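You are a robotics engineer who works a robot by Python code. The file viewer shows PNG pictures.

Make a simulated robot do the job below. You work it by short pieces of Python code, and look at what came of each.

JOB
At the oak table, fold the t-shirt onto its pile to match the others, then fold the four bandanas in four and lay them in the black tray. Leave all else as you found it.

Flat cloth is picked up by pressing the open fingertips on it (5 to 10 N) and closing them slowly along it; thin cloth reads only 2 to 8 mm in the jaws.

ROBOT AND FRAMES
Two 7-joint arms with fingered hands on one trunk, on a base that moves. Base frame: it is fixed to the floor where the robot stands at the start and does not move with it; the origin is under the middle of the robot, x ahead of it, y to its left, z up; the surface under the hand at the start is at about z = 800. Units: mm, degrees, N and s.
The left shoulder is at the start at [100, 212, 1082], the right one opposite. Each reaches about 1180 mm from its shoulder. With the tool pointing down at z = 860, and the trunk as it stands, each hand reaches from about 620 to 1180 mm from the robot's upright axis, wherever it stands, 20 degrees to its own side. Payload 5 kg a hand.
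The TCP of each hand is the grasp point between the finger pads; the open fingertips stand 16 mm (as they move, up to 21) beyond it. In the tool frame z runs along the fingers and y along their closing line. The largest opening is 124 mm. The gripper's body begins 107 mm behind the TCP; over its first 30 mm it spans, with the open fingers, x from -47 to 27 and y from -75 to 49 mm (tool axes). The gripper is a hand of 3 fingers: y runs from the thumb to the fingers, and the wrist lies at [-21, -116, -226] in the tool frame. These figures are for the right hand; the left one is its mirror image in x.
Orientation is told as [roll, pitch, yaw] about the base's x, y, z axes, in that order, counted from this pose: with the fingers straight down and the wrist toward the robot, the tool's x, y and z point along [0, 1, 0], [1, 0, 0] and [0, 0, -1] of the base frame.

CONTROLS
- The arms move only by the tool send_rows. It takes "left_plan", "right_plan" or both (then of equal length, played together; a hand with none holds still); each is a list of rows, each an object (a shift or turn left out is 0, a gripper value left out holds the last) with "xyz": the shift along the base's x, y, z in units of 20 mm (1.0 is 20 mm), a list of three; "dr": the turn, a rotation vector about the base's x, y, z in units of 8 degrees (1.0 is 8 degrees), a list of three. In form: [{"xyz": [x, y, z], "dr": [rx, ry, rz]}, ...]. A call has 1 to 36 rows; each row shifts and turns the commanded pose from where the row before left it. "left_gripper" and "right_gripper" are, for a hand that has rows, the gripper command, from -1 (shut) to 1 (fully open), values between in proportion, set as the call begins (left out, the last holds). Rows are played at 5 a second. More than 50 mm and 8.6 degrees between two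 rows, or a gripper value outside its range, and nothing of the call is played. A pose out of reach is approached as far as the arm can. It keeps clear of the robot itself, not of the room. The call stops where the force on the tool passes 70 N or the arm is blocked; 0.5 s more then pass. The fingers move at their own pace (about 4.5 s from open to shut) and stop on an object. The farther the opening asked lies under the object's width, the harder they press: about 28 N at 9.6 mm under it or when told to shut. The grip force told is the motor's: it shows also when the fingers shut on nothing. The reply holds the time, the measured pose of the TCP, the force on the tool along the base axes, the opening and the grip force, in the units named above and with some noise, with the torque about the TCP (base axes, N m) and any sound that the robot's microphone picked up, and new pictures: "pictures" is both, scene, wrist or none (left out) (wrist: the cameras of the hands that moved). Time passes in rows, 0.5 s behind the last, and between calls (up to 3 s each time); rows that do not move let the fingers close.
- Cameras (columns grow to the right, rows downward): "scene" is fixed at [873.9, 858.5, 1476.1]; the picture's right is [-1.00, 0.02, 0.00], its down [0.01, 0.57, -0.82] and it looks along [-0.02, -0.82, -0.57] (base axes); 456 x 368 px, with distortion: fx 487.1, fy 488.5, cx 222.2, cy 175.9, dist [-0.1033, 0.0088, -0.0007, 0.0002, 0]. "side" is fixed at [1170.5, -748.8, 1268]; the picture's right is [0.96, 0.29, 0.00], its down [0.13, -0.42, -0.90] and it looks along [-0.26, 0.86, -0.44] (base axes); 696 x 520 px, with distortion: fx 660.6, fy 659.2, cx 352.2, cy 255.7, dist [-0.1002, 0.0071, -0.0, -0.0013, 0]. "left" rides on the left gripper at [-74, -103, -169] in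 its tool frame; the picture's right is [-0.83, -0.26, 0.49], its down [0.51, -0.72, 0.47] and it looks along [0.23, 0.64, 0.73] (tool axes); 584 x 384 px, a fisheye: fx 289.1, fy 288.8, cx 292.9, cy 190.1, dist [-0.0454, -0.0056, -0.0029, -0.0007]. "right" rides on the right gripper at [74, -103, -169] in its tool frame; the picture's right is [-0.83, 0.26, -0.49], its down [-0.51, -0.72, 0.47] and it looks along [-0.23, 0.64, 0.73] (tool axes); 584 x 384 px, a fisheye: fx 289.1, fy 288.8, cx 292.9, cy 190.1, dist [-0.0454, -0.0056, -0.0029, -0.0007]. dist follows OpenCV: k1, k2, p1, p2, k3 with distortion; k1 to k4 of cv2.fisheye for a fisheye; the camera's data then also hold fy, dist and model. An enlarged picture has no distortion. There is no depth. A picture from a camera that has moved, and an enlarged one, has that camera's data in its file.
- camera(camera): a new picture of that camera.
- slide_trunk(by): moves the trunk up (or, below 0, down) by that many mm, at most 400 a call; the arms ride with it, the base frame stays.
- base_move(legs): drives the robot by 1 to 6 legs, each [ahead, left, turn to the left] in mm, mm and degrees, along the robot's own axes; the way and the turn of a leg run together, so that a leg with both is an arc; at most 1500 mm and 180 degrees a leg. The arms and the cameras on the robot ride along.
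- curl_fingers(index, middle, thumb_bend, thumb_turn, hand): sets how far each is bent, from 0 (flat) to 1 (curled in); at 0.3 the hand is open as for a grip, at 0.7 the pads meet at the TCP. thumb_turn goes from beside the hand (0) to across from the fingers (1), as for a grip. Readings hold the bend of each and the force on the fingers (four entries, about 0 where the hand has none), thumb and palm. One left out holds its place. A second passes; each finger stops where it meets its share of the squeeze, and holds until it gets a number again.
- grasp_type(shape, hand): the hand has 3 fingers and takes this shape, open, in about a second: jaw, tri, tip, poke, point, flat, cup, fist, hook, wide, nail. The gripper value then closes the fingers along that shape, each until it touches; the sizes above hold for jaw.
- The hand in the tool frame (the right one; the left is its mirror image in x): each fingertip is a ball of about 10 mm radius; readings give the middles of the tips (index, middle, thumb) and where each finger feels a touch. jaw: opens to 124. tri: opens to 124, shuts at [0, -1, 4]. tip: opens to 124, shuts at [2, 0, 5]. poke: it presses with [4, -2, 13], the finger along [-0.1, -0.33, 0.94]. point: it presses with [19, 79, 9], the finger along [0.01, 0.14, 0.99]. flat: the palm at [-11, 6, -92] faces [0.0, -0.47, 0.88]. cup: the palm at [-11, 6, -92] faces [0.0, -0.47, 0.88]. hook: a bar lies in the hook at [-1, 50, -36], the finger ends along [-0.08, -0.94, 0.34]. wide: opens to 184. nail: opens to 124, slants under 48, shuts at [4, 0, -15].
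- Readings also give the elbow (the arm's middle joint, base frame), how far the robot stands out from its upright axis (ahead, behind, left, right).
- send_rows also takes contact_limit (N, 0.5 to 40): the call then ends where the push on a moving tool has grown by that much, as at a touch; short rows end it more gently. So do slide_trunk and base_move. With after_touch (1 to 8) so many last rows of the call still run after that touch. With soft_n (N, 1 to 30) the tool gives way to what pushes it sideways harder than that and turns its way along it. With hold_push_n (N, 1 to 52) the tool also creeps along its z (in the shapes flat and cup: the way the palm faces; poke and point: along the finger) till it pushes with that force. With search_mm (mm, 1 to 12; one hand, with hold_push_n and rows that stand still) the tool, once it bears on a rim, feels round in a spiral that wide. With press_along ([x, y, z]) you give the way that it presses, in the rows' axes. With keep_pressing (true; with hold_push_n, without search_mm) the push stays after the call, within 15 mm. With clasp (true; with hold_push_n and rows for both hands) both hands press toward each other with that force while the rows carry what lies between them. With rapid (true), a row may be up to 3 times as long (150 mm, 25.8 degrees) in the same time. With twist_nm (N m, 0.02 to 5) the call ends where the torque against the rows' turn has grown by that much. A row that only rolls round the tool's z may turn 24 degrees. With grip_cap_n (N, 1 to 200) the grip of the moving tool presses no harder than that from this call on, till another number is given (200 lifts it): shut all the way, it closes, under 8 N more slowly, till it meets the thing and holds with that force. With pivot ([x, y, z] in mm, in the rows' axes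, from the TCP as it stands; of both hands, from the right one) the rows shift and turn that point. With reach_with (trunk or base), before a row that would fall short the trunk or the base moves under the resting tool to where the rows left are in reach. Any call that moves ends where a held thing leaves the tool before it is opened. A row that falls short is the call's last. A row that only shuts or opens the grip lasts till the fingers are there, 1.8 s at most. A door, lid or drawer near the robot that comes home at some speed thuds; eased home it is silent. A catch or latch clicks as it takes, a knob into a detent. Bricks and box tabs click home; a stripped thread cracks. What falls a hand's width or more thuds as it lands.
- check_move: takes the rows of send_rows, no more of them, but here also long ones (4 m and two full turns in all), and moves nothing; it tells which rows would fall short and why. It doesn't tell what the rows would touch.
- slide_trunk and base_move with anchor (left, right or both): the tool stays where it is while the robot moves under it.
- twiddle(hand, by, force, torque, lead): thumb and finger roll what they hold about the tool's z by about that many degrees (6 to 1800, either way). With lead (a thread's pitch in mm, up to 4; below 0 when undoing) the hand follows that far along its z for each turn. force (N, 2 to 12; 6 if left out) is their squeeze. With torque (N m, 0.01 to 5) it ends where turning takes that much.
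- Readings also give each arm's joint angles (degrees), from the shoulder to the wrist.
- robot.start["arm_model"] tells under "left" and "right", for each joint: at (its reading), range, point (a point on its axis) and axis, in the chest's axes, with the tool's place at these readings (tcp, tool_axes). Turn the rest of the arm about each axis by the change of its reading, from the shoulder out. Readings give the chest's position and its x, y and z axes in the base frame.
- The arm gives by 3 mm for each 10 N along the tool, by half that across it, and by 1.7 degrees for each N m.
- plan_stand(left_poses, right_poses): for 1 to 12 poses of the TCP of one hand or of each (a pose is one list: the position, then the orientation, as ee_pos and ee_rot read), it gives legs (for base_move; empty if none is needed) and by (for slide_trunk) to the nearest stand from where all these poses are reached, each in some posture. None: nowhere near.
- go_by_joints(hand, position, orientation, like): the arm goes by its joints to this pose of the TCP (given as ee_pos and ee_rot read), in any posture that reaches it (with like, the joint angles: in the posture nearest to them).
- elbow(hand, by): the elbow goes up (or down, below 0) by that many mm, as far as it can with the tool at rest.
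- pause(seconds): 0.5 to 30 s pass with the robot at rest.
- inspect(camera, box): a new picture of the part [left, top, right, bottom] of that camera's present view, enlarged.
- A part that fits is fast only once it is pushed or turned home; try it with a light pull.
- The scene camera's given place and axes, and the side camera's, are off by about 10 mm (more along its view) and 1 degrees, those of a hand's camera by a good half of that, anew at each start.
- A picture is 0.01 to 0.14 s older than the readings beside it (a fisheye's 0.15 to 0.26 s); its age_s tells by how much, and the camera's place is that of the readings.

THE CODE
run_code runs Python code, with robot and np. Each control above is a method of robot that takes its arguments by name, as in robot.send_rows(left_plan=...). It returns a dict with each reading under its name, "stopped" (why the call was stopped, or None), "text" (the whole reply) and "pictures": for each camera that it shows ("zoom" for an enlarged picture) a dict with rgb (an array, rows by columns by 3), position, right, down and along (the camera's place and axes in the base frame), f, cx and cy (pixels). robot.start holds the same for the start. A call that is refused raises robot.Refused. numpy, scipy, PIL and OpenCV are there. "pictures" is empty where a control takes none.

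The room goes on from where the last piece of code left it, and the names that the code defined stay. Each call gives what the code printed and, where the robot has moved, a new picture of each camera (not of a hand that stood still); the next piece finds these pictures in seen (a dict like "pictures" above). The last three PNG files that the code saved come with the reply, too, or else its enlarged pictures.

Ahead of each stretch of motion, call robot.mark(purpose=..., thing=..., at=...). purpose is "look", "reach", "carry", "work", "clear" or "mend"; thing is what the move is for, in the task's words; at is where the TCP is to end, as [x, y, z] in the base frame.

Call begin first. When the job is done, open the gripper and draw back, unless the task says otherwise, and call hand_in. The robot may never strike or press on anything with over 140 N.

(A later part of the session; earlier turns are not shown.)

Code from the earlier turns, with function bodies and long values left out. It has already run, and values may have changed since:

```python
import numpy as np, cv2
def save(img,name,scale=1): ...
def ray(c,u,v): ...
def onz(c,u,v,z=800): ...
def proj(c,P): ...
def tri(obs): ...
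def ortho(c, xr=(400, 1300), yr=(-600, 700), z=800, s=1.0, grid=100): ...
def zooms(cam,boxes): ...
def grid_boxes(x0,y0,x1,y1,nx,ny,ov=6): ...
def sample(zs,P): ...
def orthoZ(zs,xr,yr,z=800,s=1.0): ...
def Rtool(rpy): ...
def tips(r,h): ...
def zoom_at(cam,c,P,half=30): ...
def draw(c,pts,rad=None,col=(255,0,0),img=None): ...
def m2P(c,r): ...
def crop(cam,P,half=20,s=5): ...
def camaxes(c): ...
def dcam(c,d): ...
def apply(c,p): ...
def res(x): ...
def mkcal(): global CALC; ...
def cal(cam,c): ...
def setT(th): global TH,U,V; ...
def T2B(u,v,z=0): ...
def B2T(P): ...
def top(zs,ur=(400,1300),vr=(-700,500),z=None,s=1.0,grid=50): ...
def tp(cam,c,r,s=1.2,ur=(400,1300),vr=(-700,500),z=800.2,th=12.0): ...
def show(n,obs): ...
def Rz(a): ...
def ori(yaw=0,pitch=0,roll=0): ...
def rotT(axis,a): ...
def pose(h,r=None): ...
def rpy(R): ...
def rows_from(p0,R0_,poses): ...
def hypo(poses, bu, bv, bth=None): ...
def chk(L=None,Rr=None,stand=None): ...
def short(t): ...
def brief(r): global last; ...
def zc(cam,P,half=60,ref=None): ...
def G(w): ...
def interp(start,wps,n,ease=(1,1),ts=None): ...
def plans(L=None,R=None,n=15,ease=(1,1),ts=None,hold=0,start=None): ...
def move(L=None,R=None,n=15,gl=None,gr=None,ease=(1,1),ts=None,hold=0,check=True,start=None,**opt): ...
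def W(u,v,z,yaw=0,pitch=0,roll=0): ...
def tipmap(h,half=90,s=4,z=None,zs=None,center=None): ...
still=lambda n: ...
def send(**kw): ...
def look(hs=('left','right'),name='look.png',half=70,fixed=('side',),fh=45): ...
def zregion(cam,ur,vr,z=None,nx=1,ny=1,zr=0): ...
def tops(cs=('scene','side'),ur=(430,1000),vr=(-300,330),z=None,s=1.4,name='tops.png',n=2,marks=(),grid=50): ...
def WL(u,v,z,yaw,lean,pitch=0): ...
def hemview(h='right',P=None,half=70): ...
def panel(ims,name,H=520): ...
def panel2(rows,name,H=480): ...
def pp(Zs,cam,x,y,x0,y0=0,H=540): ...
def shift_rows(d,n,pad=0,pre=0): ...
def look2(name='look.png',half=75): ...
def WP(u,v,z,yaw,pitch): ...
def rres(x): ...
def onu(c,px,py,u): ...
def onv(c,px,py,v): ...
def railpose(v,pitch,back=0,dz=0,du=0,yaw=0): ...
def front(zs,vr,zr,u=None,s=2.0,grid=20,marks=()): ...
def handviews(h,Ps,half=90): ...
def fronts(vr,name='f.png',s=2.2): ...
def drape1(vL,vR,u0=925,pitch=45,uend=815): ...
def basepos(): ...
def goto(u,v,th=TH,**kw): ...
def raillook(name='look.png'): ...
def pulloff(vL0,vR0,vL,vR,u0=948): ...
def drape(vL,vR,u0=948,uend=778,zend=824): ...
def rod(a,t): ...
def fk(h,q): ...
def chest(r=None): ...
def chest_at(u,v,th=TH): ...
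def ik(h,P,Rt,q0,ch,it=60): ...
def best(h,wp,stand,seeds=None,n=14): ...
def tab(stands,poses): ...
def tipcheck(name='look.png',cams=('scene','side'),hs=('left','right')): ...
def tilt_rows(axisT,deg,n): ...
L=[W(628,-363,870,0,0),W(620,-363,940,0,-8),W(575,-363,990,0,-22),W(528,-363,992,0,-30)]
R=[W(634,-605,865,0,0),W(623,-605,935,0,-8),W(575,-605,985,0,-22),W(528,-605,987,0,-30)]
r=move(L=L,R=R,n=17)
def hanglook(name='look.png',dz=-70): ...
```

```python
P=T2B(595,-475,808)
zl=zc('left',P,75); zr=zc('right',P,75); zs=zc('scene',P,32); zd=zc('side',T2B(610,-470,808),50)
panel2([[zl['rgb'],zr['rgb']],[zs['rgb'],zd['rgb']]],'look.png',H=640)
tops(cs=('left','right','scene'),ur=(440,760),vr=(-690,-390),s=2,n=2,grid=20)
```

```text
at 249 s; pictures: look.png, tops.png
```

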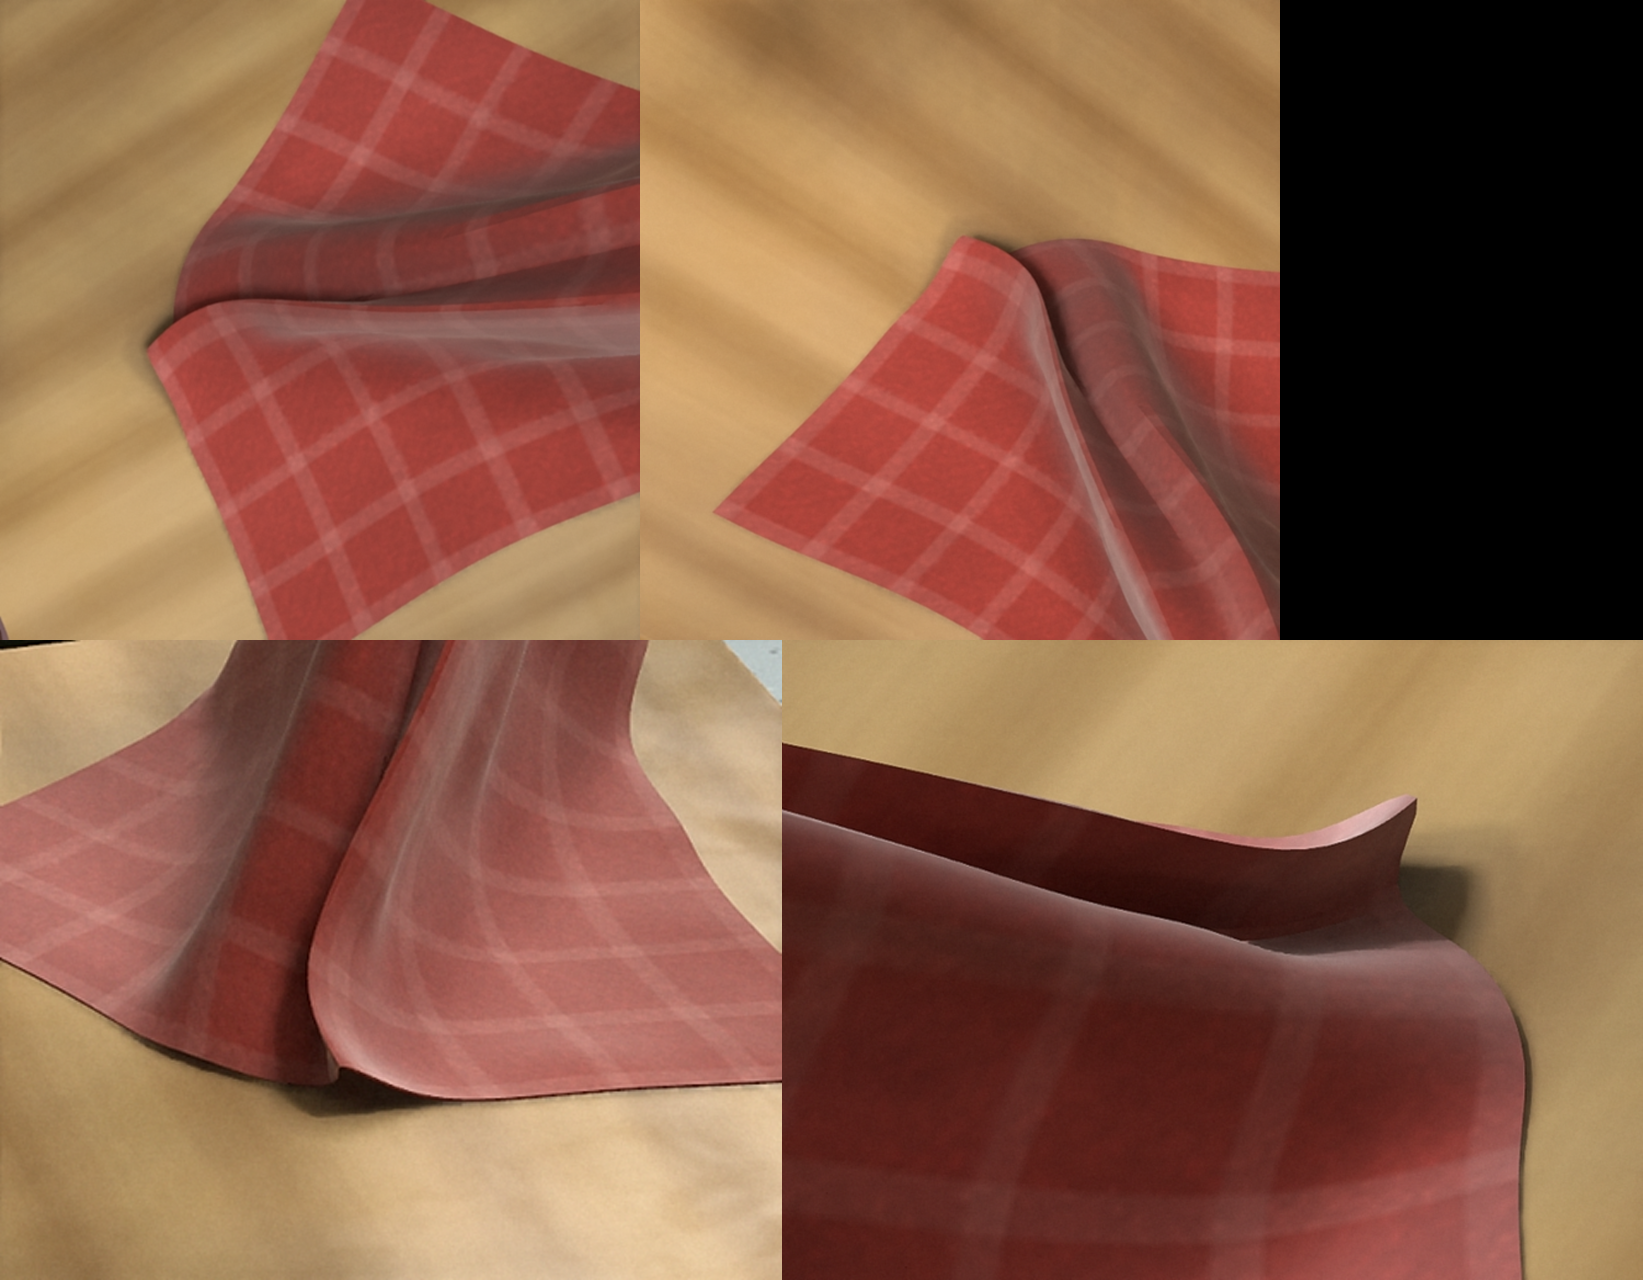

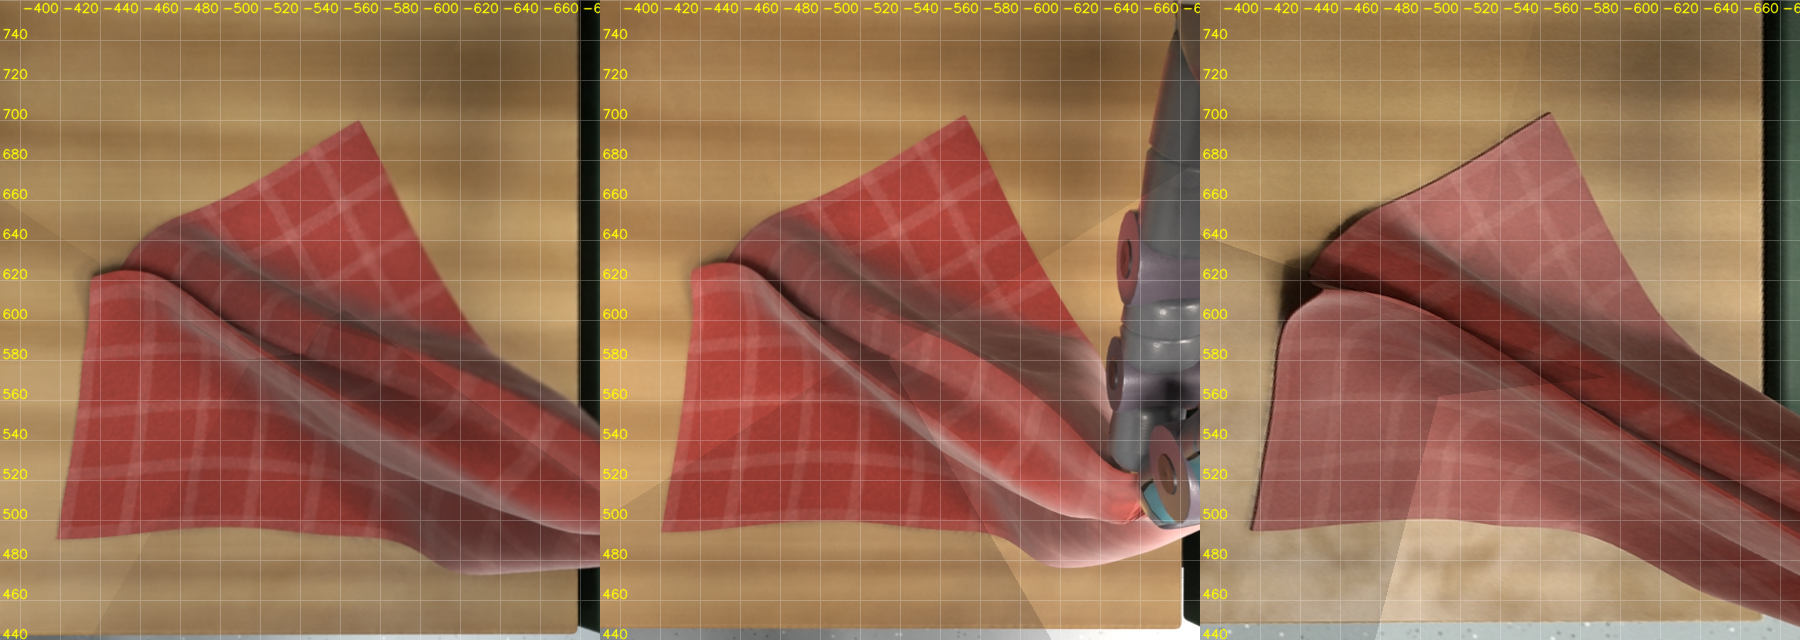

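```python
robot.mark(purpose='mend',thing='red bandana',at=[float(a) for a in T2B(616,-474,822)])
L=[W(585,-420,935,-14,-14),W(616,-468,875,-27,-2),W(616,-473,850,-28,0)]
print(short(robot.check_move(**plans(L+[W(616,-473,815,-28,0)],None,20))['text']))
r=move(L=L,n=14,gl=16)
if r:
    a=tipmap('left',half=90,s=4,z=803)
    b=draw(zc('scene',T2B(616,-474,820),30),[],None); c_=zc('right',T2B(616,-474,812),60)['rgb']
    panel2([[a,c_],[b,zc('side',T2B(625,-474,820),50)['rgb']]],'look.png',H=640)
```

```text
every row is in reach
>> ["left joints allow a turn about the tool's z of: [200.0, -70.0]"]
t=251.9 stopped=None base=[157.6, -474.1, 13.9] chest=[237.2, -453.2, 1099.1]
 left: T=[616.1, -473.0, 849.4] rpyT=[-0.1, 0.2, -28.0] F=[-0.4, 0.0, -0.2] w=15.8 grip=0.0 ff=[0.0, 0.1, 0.0, 0.0, 0.0, 0.0] elbowT=[494.0, 41.0, 1037.0] q=[117.3, 45.7, -82.5, 137.8, 53.8, -78.3, 64.6]
    tips=[[-8.3, 17.7, 5.4], [16.6, 17.1, 5.2], [-0.5, -18.6, 3.4]] tipsT=[[627.8, -488.6, 844.0], [638.9, -466.3, 844.1], [599.4, -464.7, 846.1]]
 right: T=[527.7, -606.4, 984.4] rpyT=[-0.5, 30.0, -0.4] F=[0.1, -0.5, -0.2] w=0.0 grip=27.8 ff=[0.0, 0.1, 0.0, 0.0, 0.0, 0.0] elbowT=[478.0, -1052.0, 1136.0] q=[133.0, 51.3, -74.3, 134.1, 100.9, -101.7, 84.8]
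    tips=[[6.8, 6.8, 5.4], [-15.7, -1.2, 2.8], [0.1, -6.8, 3.9]] tipsT=[[530.9, -599.7, 976.3], [525.3, -622.1, 982.7], [519.9, -606.3, 984.4]]
at 252 s; pictures: scene, left, side, look.png
```

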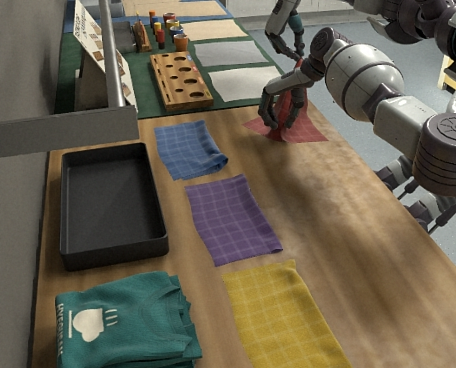

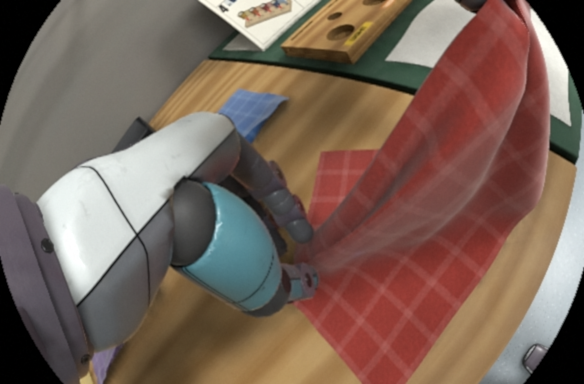

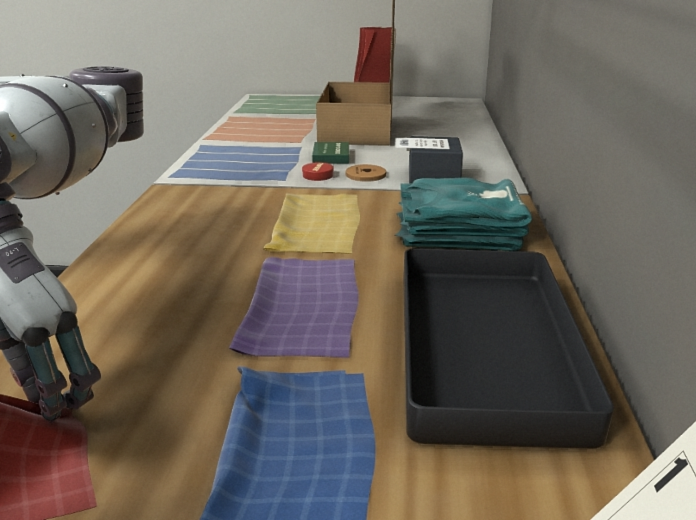

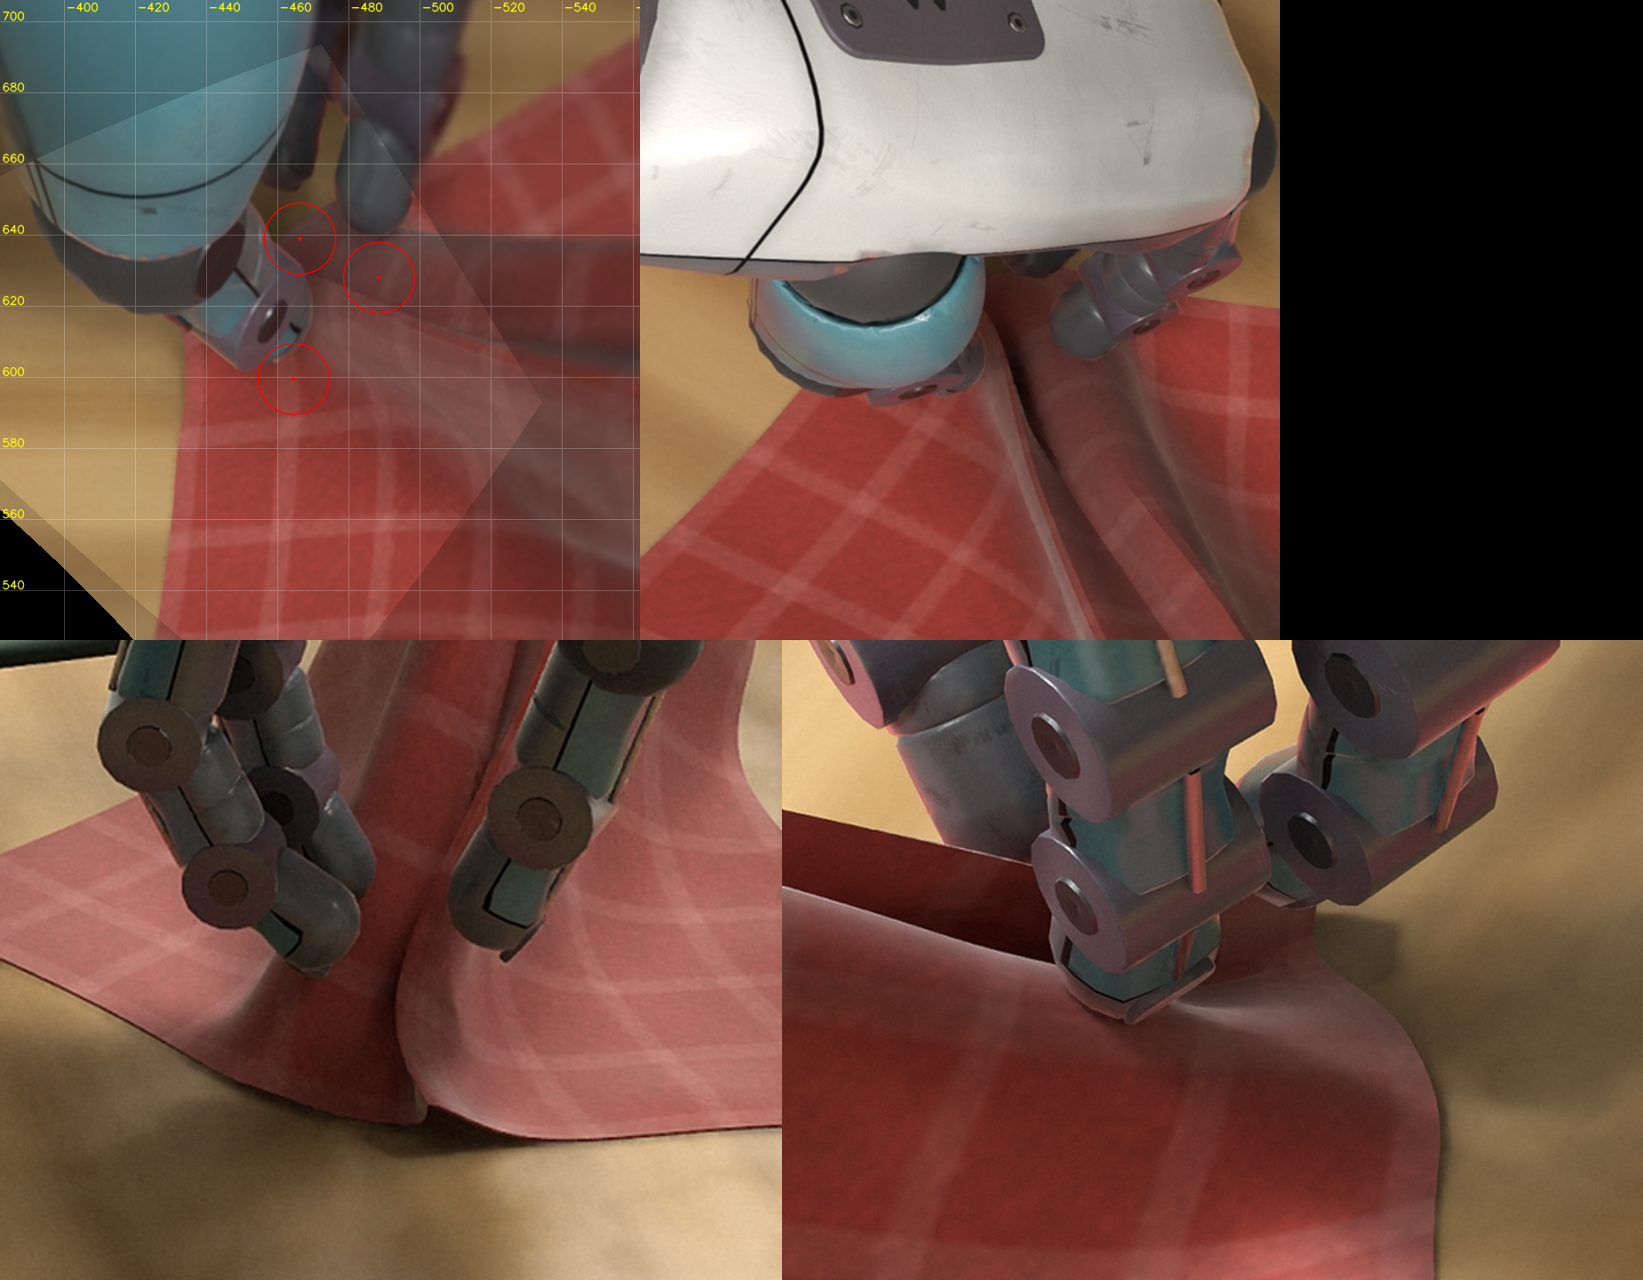

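```python
r=send(left_plan=shift_rows((2,0,-26),6,pad=3),hold_push_n=6)
panel2([[zc('left',pose('left')[0],60)['rgb'],zc('scene',pose('left')[0],28)['rgb'],zc('right',pose('left')[0],50)['rgb']]],'look.png',H=600)
```

```text
t=253.9 stopped=None base=[157.6, -474.2, 13.9] chest=[236.5, -453.0, 1099.0]
 left: T=[617.4, -473.2, 819.4] rpyT=[-0.2, 0.1, -28.0] F=[-1.1, -0.7, 6.9] w=16.7 grip=0.0 ff=[1.6, 0.0, 0.0, 0.0, 1.5, 0.1] elbowT=[489.0, 41.0, 1015.0] q=[113.9, 45.8, -83.8, 137.3, 49.6, -77.1, 64.4]
    tips=[[-8.6, 17.0, 4.3], [15.8, 17.5, 5.4], [-0.5, -18.6, 3.4]] tipsT=[[628.4, -488.8, 815.1], [640.3, -467.5, 813.9], [600.8, -464.9, 816.0]]
 right: T=[527.1, -606.4, 984.6] rpyT=[-0.5, 29.9, -0.4] F=[0.2, -0.3, -0.3] w=0.0 grip=28.3 ff=[0.0, 0.0, 0.1, 0.1, 0.0, 0.0] elbowT=[478.0, -1052.0, 1136.0] q=[133.0, 51.3, -74.3, 134.1, 100.9, -101.7, 84.8]
    tips=[[6.8, 6.8, 5.4], [-15.7, -1.2, 2.8], [0.1, -6.8, 3.9]] tipsT=[[530.3, -599.7, 976.5], [524.7, -622.1, 982.9], [519.3, -606.3, 984.6]]
at 254 s; pictures: scene, left, side, look.png
```

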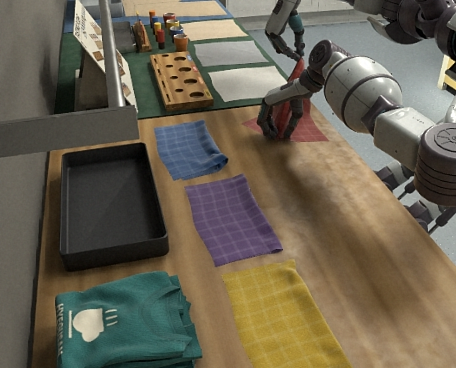

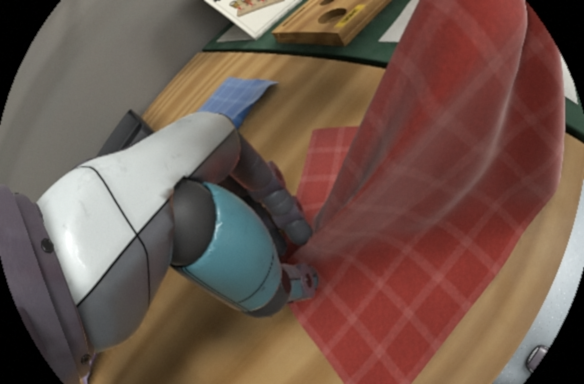

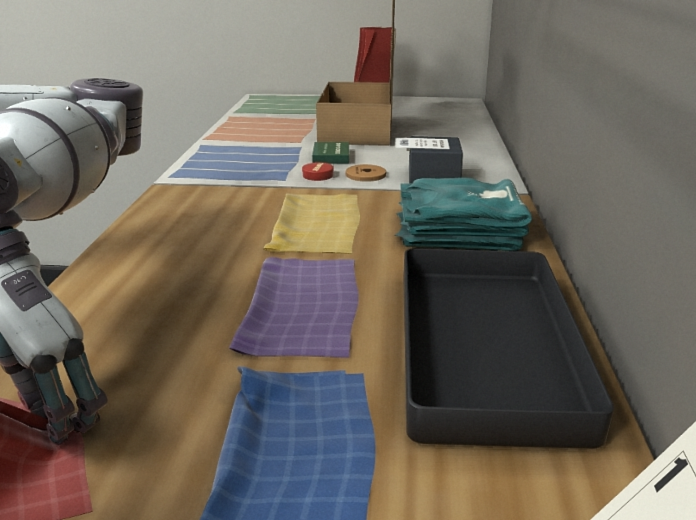

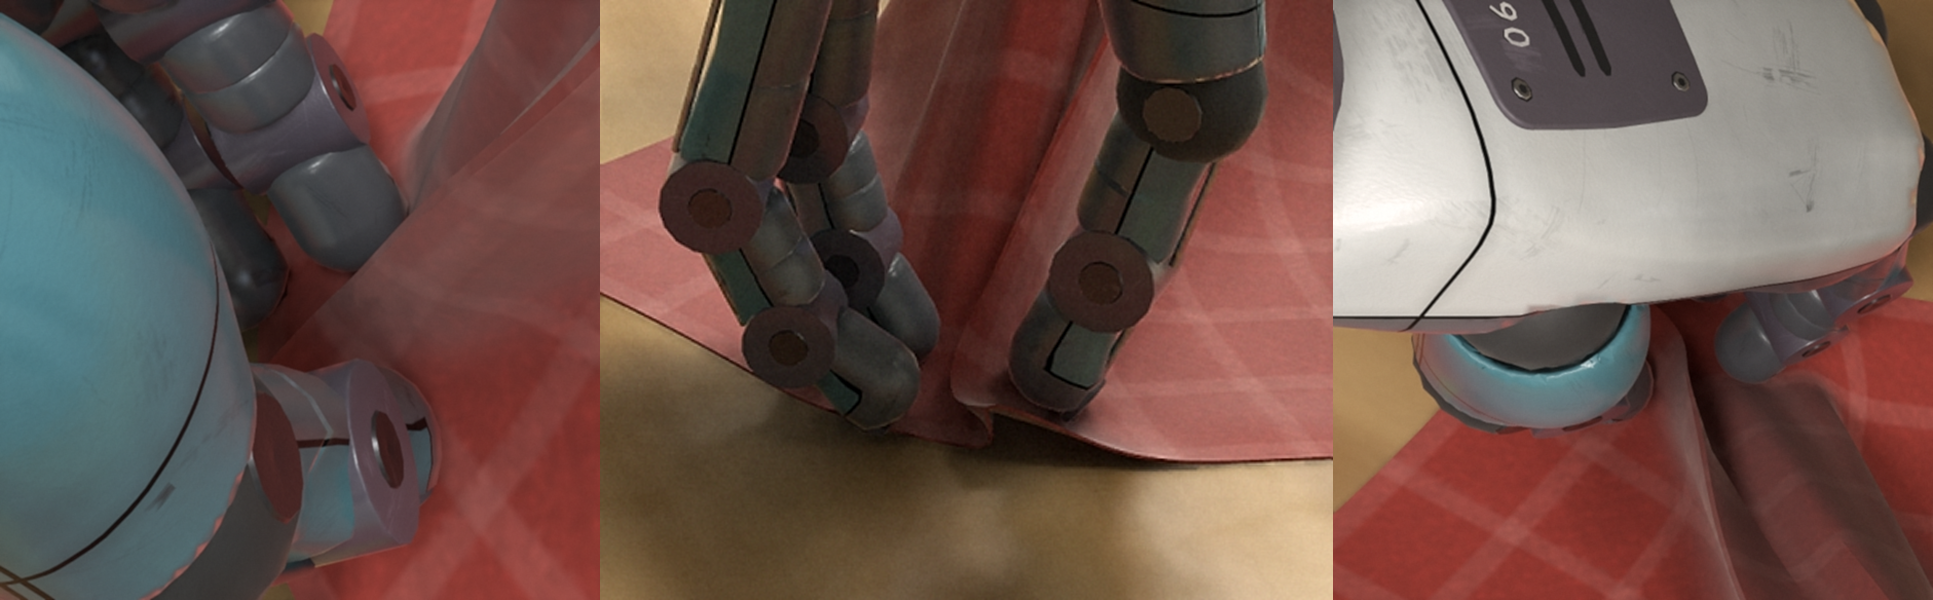

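```python
r=send(left_plan=still(8),left_gripper=-1,hold_push_n=6)
ims=[zc('left',pose('left')[0],60)['rgb'],zc('scene',pose('left')[0],28)['rgb']]
r=send(left_plan=shift_rows((0,2,28),4))
ims2=[zc('left',pose('left')[0],60)['rgb'],zc('scene',pose('left')[0],28)['rgb']]
panel2([ims,ims2],'look.png',H=560)
```

```text
t=257.9 stopped=None base=[157.6, -474.1, 13.9] chest=[236.8, -453.1, 1099.0]
 left: T=[617.5, -473.1, 819.7] rpyT=[-0.1, 0.1, -28.0] F=[-1.0, -1.6, 4.8] w=0.0 grip=28.3 ff=[0.0, 0.1, 0.0, 0.1, 0.0, 0.0] elbowT=[489.0, 41.0, 1015.0] q=[113.8, 45.8, -83.7, 137.3, 49.5, -77.3, 64.4]
    tips=[[-11.9, 6.0, 6.2], [14.7, 0.6, 3.2], [2.4, -6.0, 2.8]] tipsT=[[617.2, -486.4, 813.5], [624.9, -460.4, 816.5], [613.3, -468.2, 816.9]]
 right: T=[527.4, -606.4, 984.3] rpyT=[-0.5, 29.9, -0.4] F=[0.5, 0.3, -1.0] w=0.0 grip=28.4 ff=[0.0, 0.0, 0.1, 0.0, 0.0, 0.1] elbowT=[478.0, -1052.0, 1136.0] q=[133.0, 51.3, -74.3, 134.2, 100.8, -101.7, 84.8]
    tips=[[7.2, 7.5, 6.0], [-15.7, -1.2, 2.8], [0.1, -6.8, 3.9]] tipsT=[[531.0, -599.2, 975.3], [525.0, -622.1, 982.6], [519.6, -606.2, 984.3]]
t=259.1 stopped=None base=[157.6, -474.1, 13.9] chest=[236.9, -452.9, 1099.0]
 left: T=[617.5, -470.5, 845.2] rpyT=[-0.1, 0.1, -28.0] F=[-0.1, -0.3, -0.2] w=0.0 grip=28.1 ff=[0.0, 0.0, 0.0, 0.0, 0.0, 0.0] elbowT=[491.0, 42.0, 1028.0] q=[115.6, 45.9, -81.5, 137.7, 53.1, -78.6, 63.7]
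    tips=[[-11.9, 6.0, 6.2], [14.7, 0.6, 3.2], [1.9, -5.1, 3.1]] tipsT=[[617.2, -483.9, 839.0], [625.0, -457.8, 842.0], [613.9, -466.5, 842.1]]
 right: T=[527.5, -606.4, 984.5] rpyT=[-0.5, 30.0, -0.4] F=[0.1, -0.5, 0.0] w=0.0 grip=27.8 ff=[0.1, 0.1, 0.1, 0.0, 0.0, 0.0] elbowT=[477.0, -1052.0, 1136.0] q=[133.0, 51.3, -74.3, 134.1, 100.9, -101.8, 84.8]
    tips=[[7.2, 7.5, 6.0], [-15.7, -1.2, 2.8], [0.1, -6.8, 3.9]] tipsT=[[531.1, -599.3, 975.5], [525.1, -622.1, 982.8], [519.7, -606.3, 984.5]]
at 259 s; pictures: scene, left, side, look.png
```

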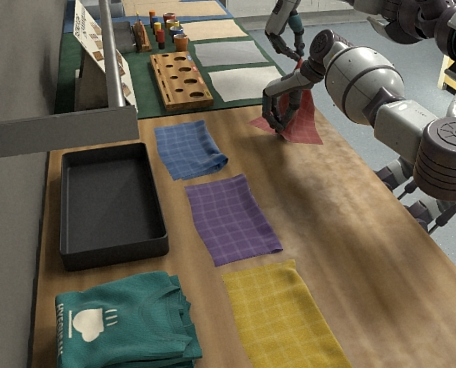

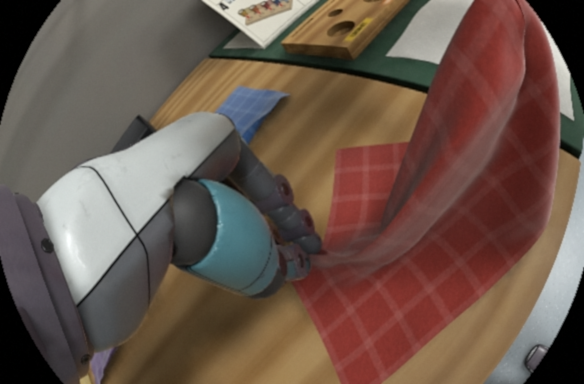

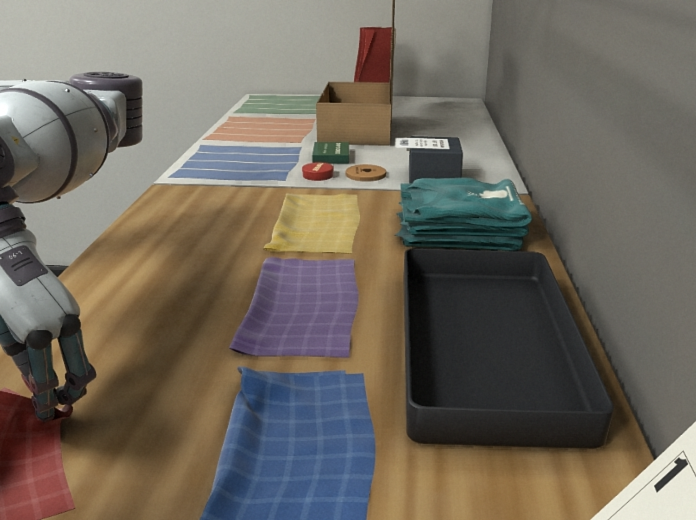

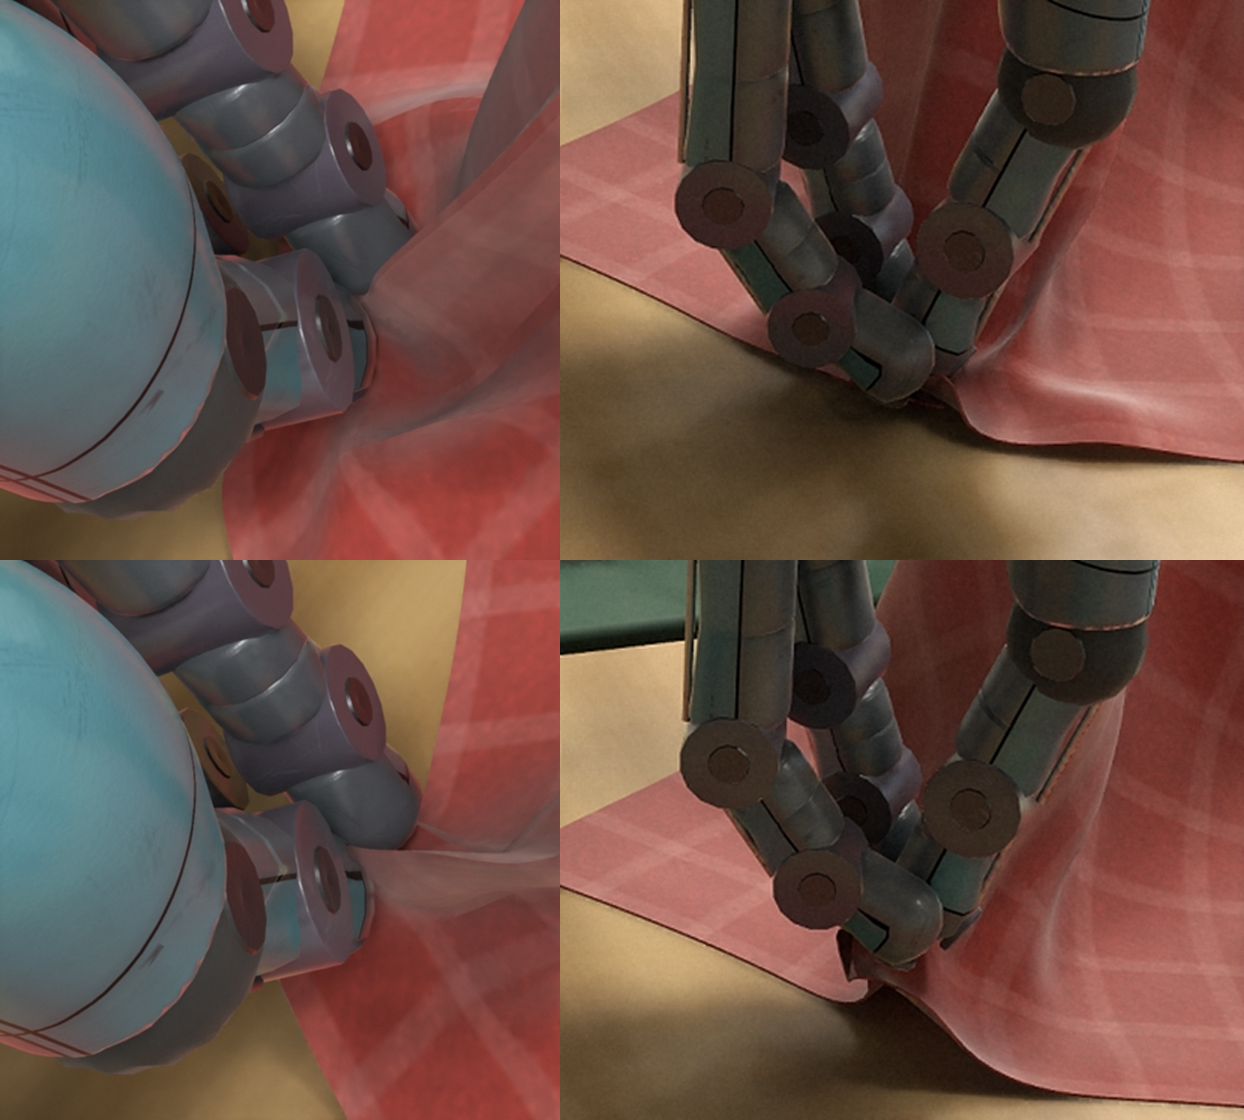

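```python
L=[W(600,-442,890,-22,-5),W(562,-402,955,-9,-19),W(528,-383,990,0,-30)]
robot.mark(purpose='work',thing='red bandana',at=[float(a) for a in L[-1][0]])
r=move(L=L,n=14)
if r:
    m=(pose('left')[0]+pose('right')[0])/2+np.array([0,0,-60])
    panel2([[zc('left',m,130)['rgb'],zc('right',m,130)['rgb'],zc('scene',m,50)['rgb']]],'look.png',H=560)
```

```text
>> ["left joints allow a turn about the tool's z of: [230.0, -110.0]"]
t=262.9 stopped=None base=[157.6, -474.2, 13.9] chest=[236.9, -453.3, 1100.0]
 left: T=[527.9, -382.9, 990.7] rpyT=[-0.3, 30.2, -0.3] F=[0.1, -0.1, -0.7] w=0.0 grip=28.4 ff=[0.1, 0.0, 0.0, 0.1, 0.0, 0.1] elbowT=[476.0, 61.0, 1124.0] q=[130.2, 48.9, -70.8, 132.9, 100.6, -103.3, 83.9]
    tips=[[-11.9, 6.0, 6.2], [14.7, 0.6, 3.2], [1.9, -5.1, 3.1]] tipsT=[[530.0, -394.9, 982.4], [526.9, -368.2, 987.6], [522.0, -381.0, 990.6]]
 right: T=[527.6, -606.5, 984.4] rpyT=[-0.5, 30.0, -0.4] F=[0.2, -0.4, 0.0] w=0.0 grip=28.4 ff=[0.1, 0.1, 0.0, 0.1, 0.0, 0.0] elbowT=[477.0, -1053.0, 1136.0] q=[132.9, 51.4, -74.4, 134.2, 100.8, -101.7, 84.8]
    tips=[[7.2, 7.5, 6.0], [-15.7, -1.2, 2.8], [0.1, -6.8, 3.9]] tipsT=[[531.1, -599.4, 975.4], [525.1, -622.2, 982.7], [519.8, -606.4, 984.4]]
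at 263 s; pictures: scene, left, side, look.png
```

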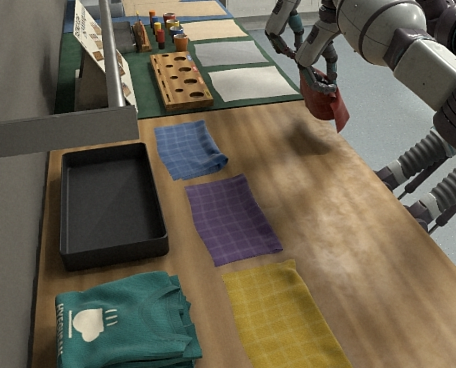

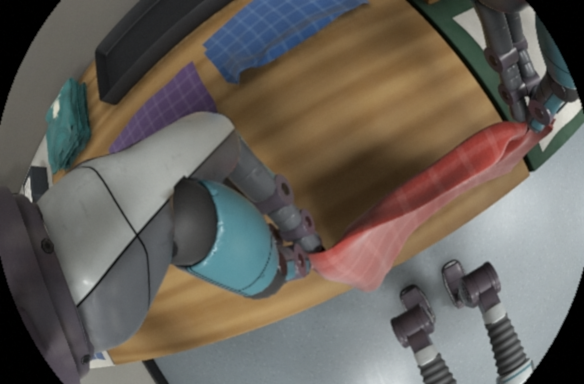

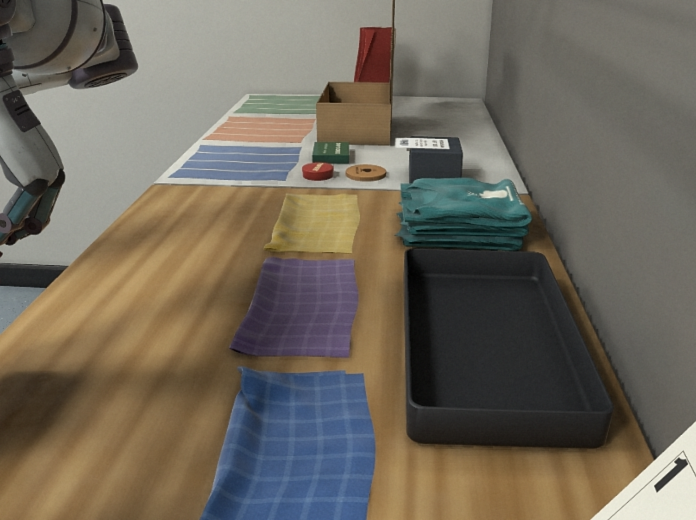

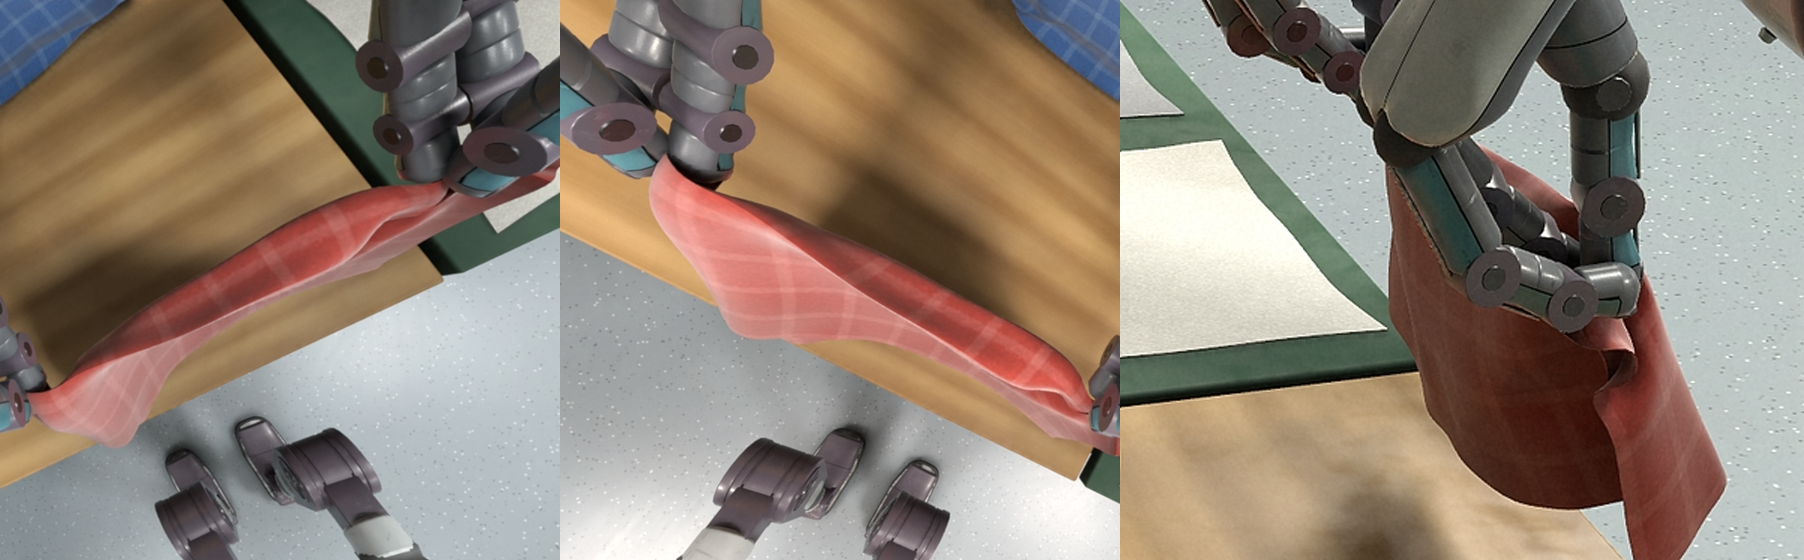

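```python
z1=zc('scene',T2B(520,-420,905),38); z2=zc('left',T2B(520,-400,920),70); z3=zc('right',T2B(520,-400,920),70)
panel2([[z1['rgb'],z2['rgb'],z3['rgb']]],'look.png',H=640)
```

```text
at 264 s; pictures: none, as the robot has not moved
```

View /workdir/runs/start0/look.png

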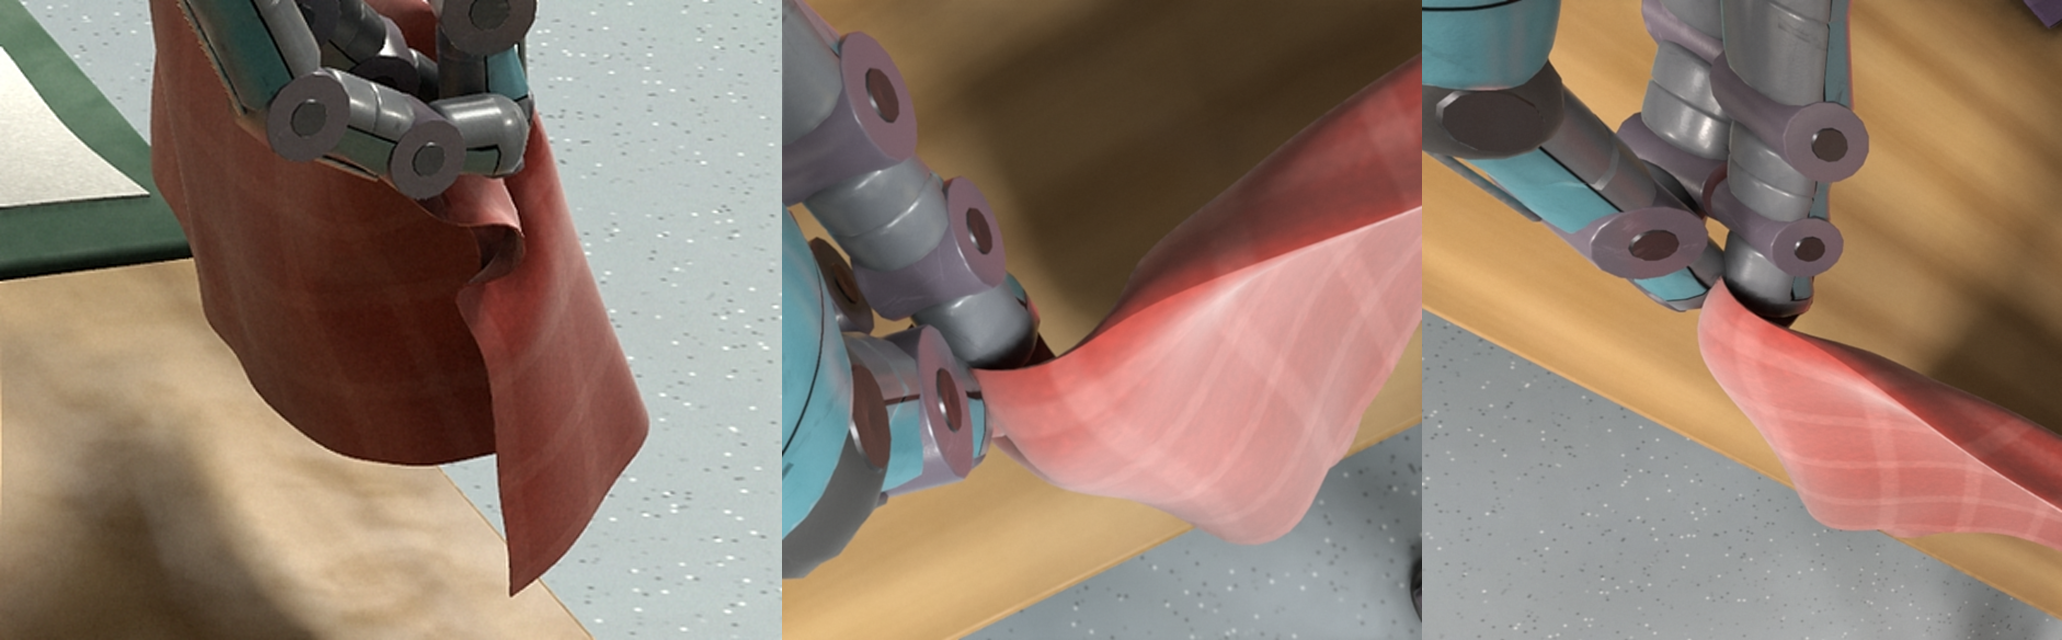

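```python
r=move(L=[W(528,-373,990,0,-30)],n=4)
z1=zc('scene',T2B(520,-420,905),38); m=(pose('left')[0]+pose('right')[0])/2+np.array([0,0,-60])
panel2([[z1['rgb'],zc('left',m,130)['rgb'],zc('right',m,130)['rgb']]],'look.png',H=620)
```

```text
>> ["left joints allow a turn about the tool's z of: [230.0, -110.0]"]
t=264.9 stopped=None base=[157.6, -474.2, 13.9] chest=[236.7, -453.1, 1100.5]
 left: T=[527.8, -373.6, 989.2] rpyT=[0.2, 30.1, -0.0] F=[0.3, -0.5, -0.6] w=0.0 grip=28.4 ff=[0.1, 0.0, 0.0, 0.0, 0.0, 0.1] elbowT=[467.0, 69.0, 1127.0] q=[130.6, 50.2, -71.5, 133.2, 100.5, -103.2, 82.9]
    tips=[[-11.9, 6.0, 6.2], [14.7, 0.6, 3.2], [1.9, -5.1, 3.1]] tipsT=[[529.9, -385.4, 980.8], [526.8, -358.9, 986.2], [521.9, -371.7, 989.1]]
 right: T=[527.5, -606.3, 984.2] rpyT=[-0.5, 30.0, -0.4] F=[0.2, -0.1, 0.2] w=0.0 grip=28.0 ff=[0.0, 0.1, 0.0, 0.0, 0.0, 0.0] elbowT=[477.0, -1053.0, 1137.0] q=[132.8, 51.4, -74.4, 134.2, 100.7, -101.6, 84.8]
    tips=[[7.2, 7.5, 6.0], [-15.7, -1.2, 2.8], [0.1, -6.8, 3.9]] tipsT=[[531.0, -599.1, 975.2], [525.0, -622.0, 982.5], [519.6, -606.1, 984.2]]
at 265 s; pictures: scene, left, side, look.png
```

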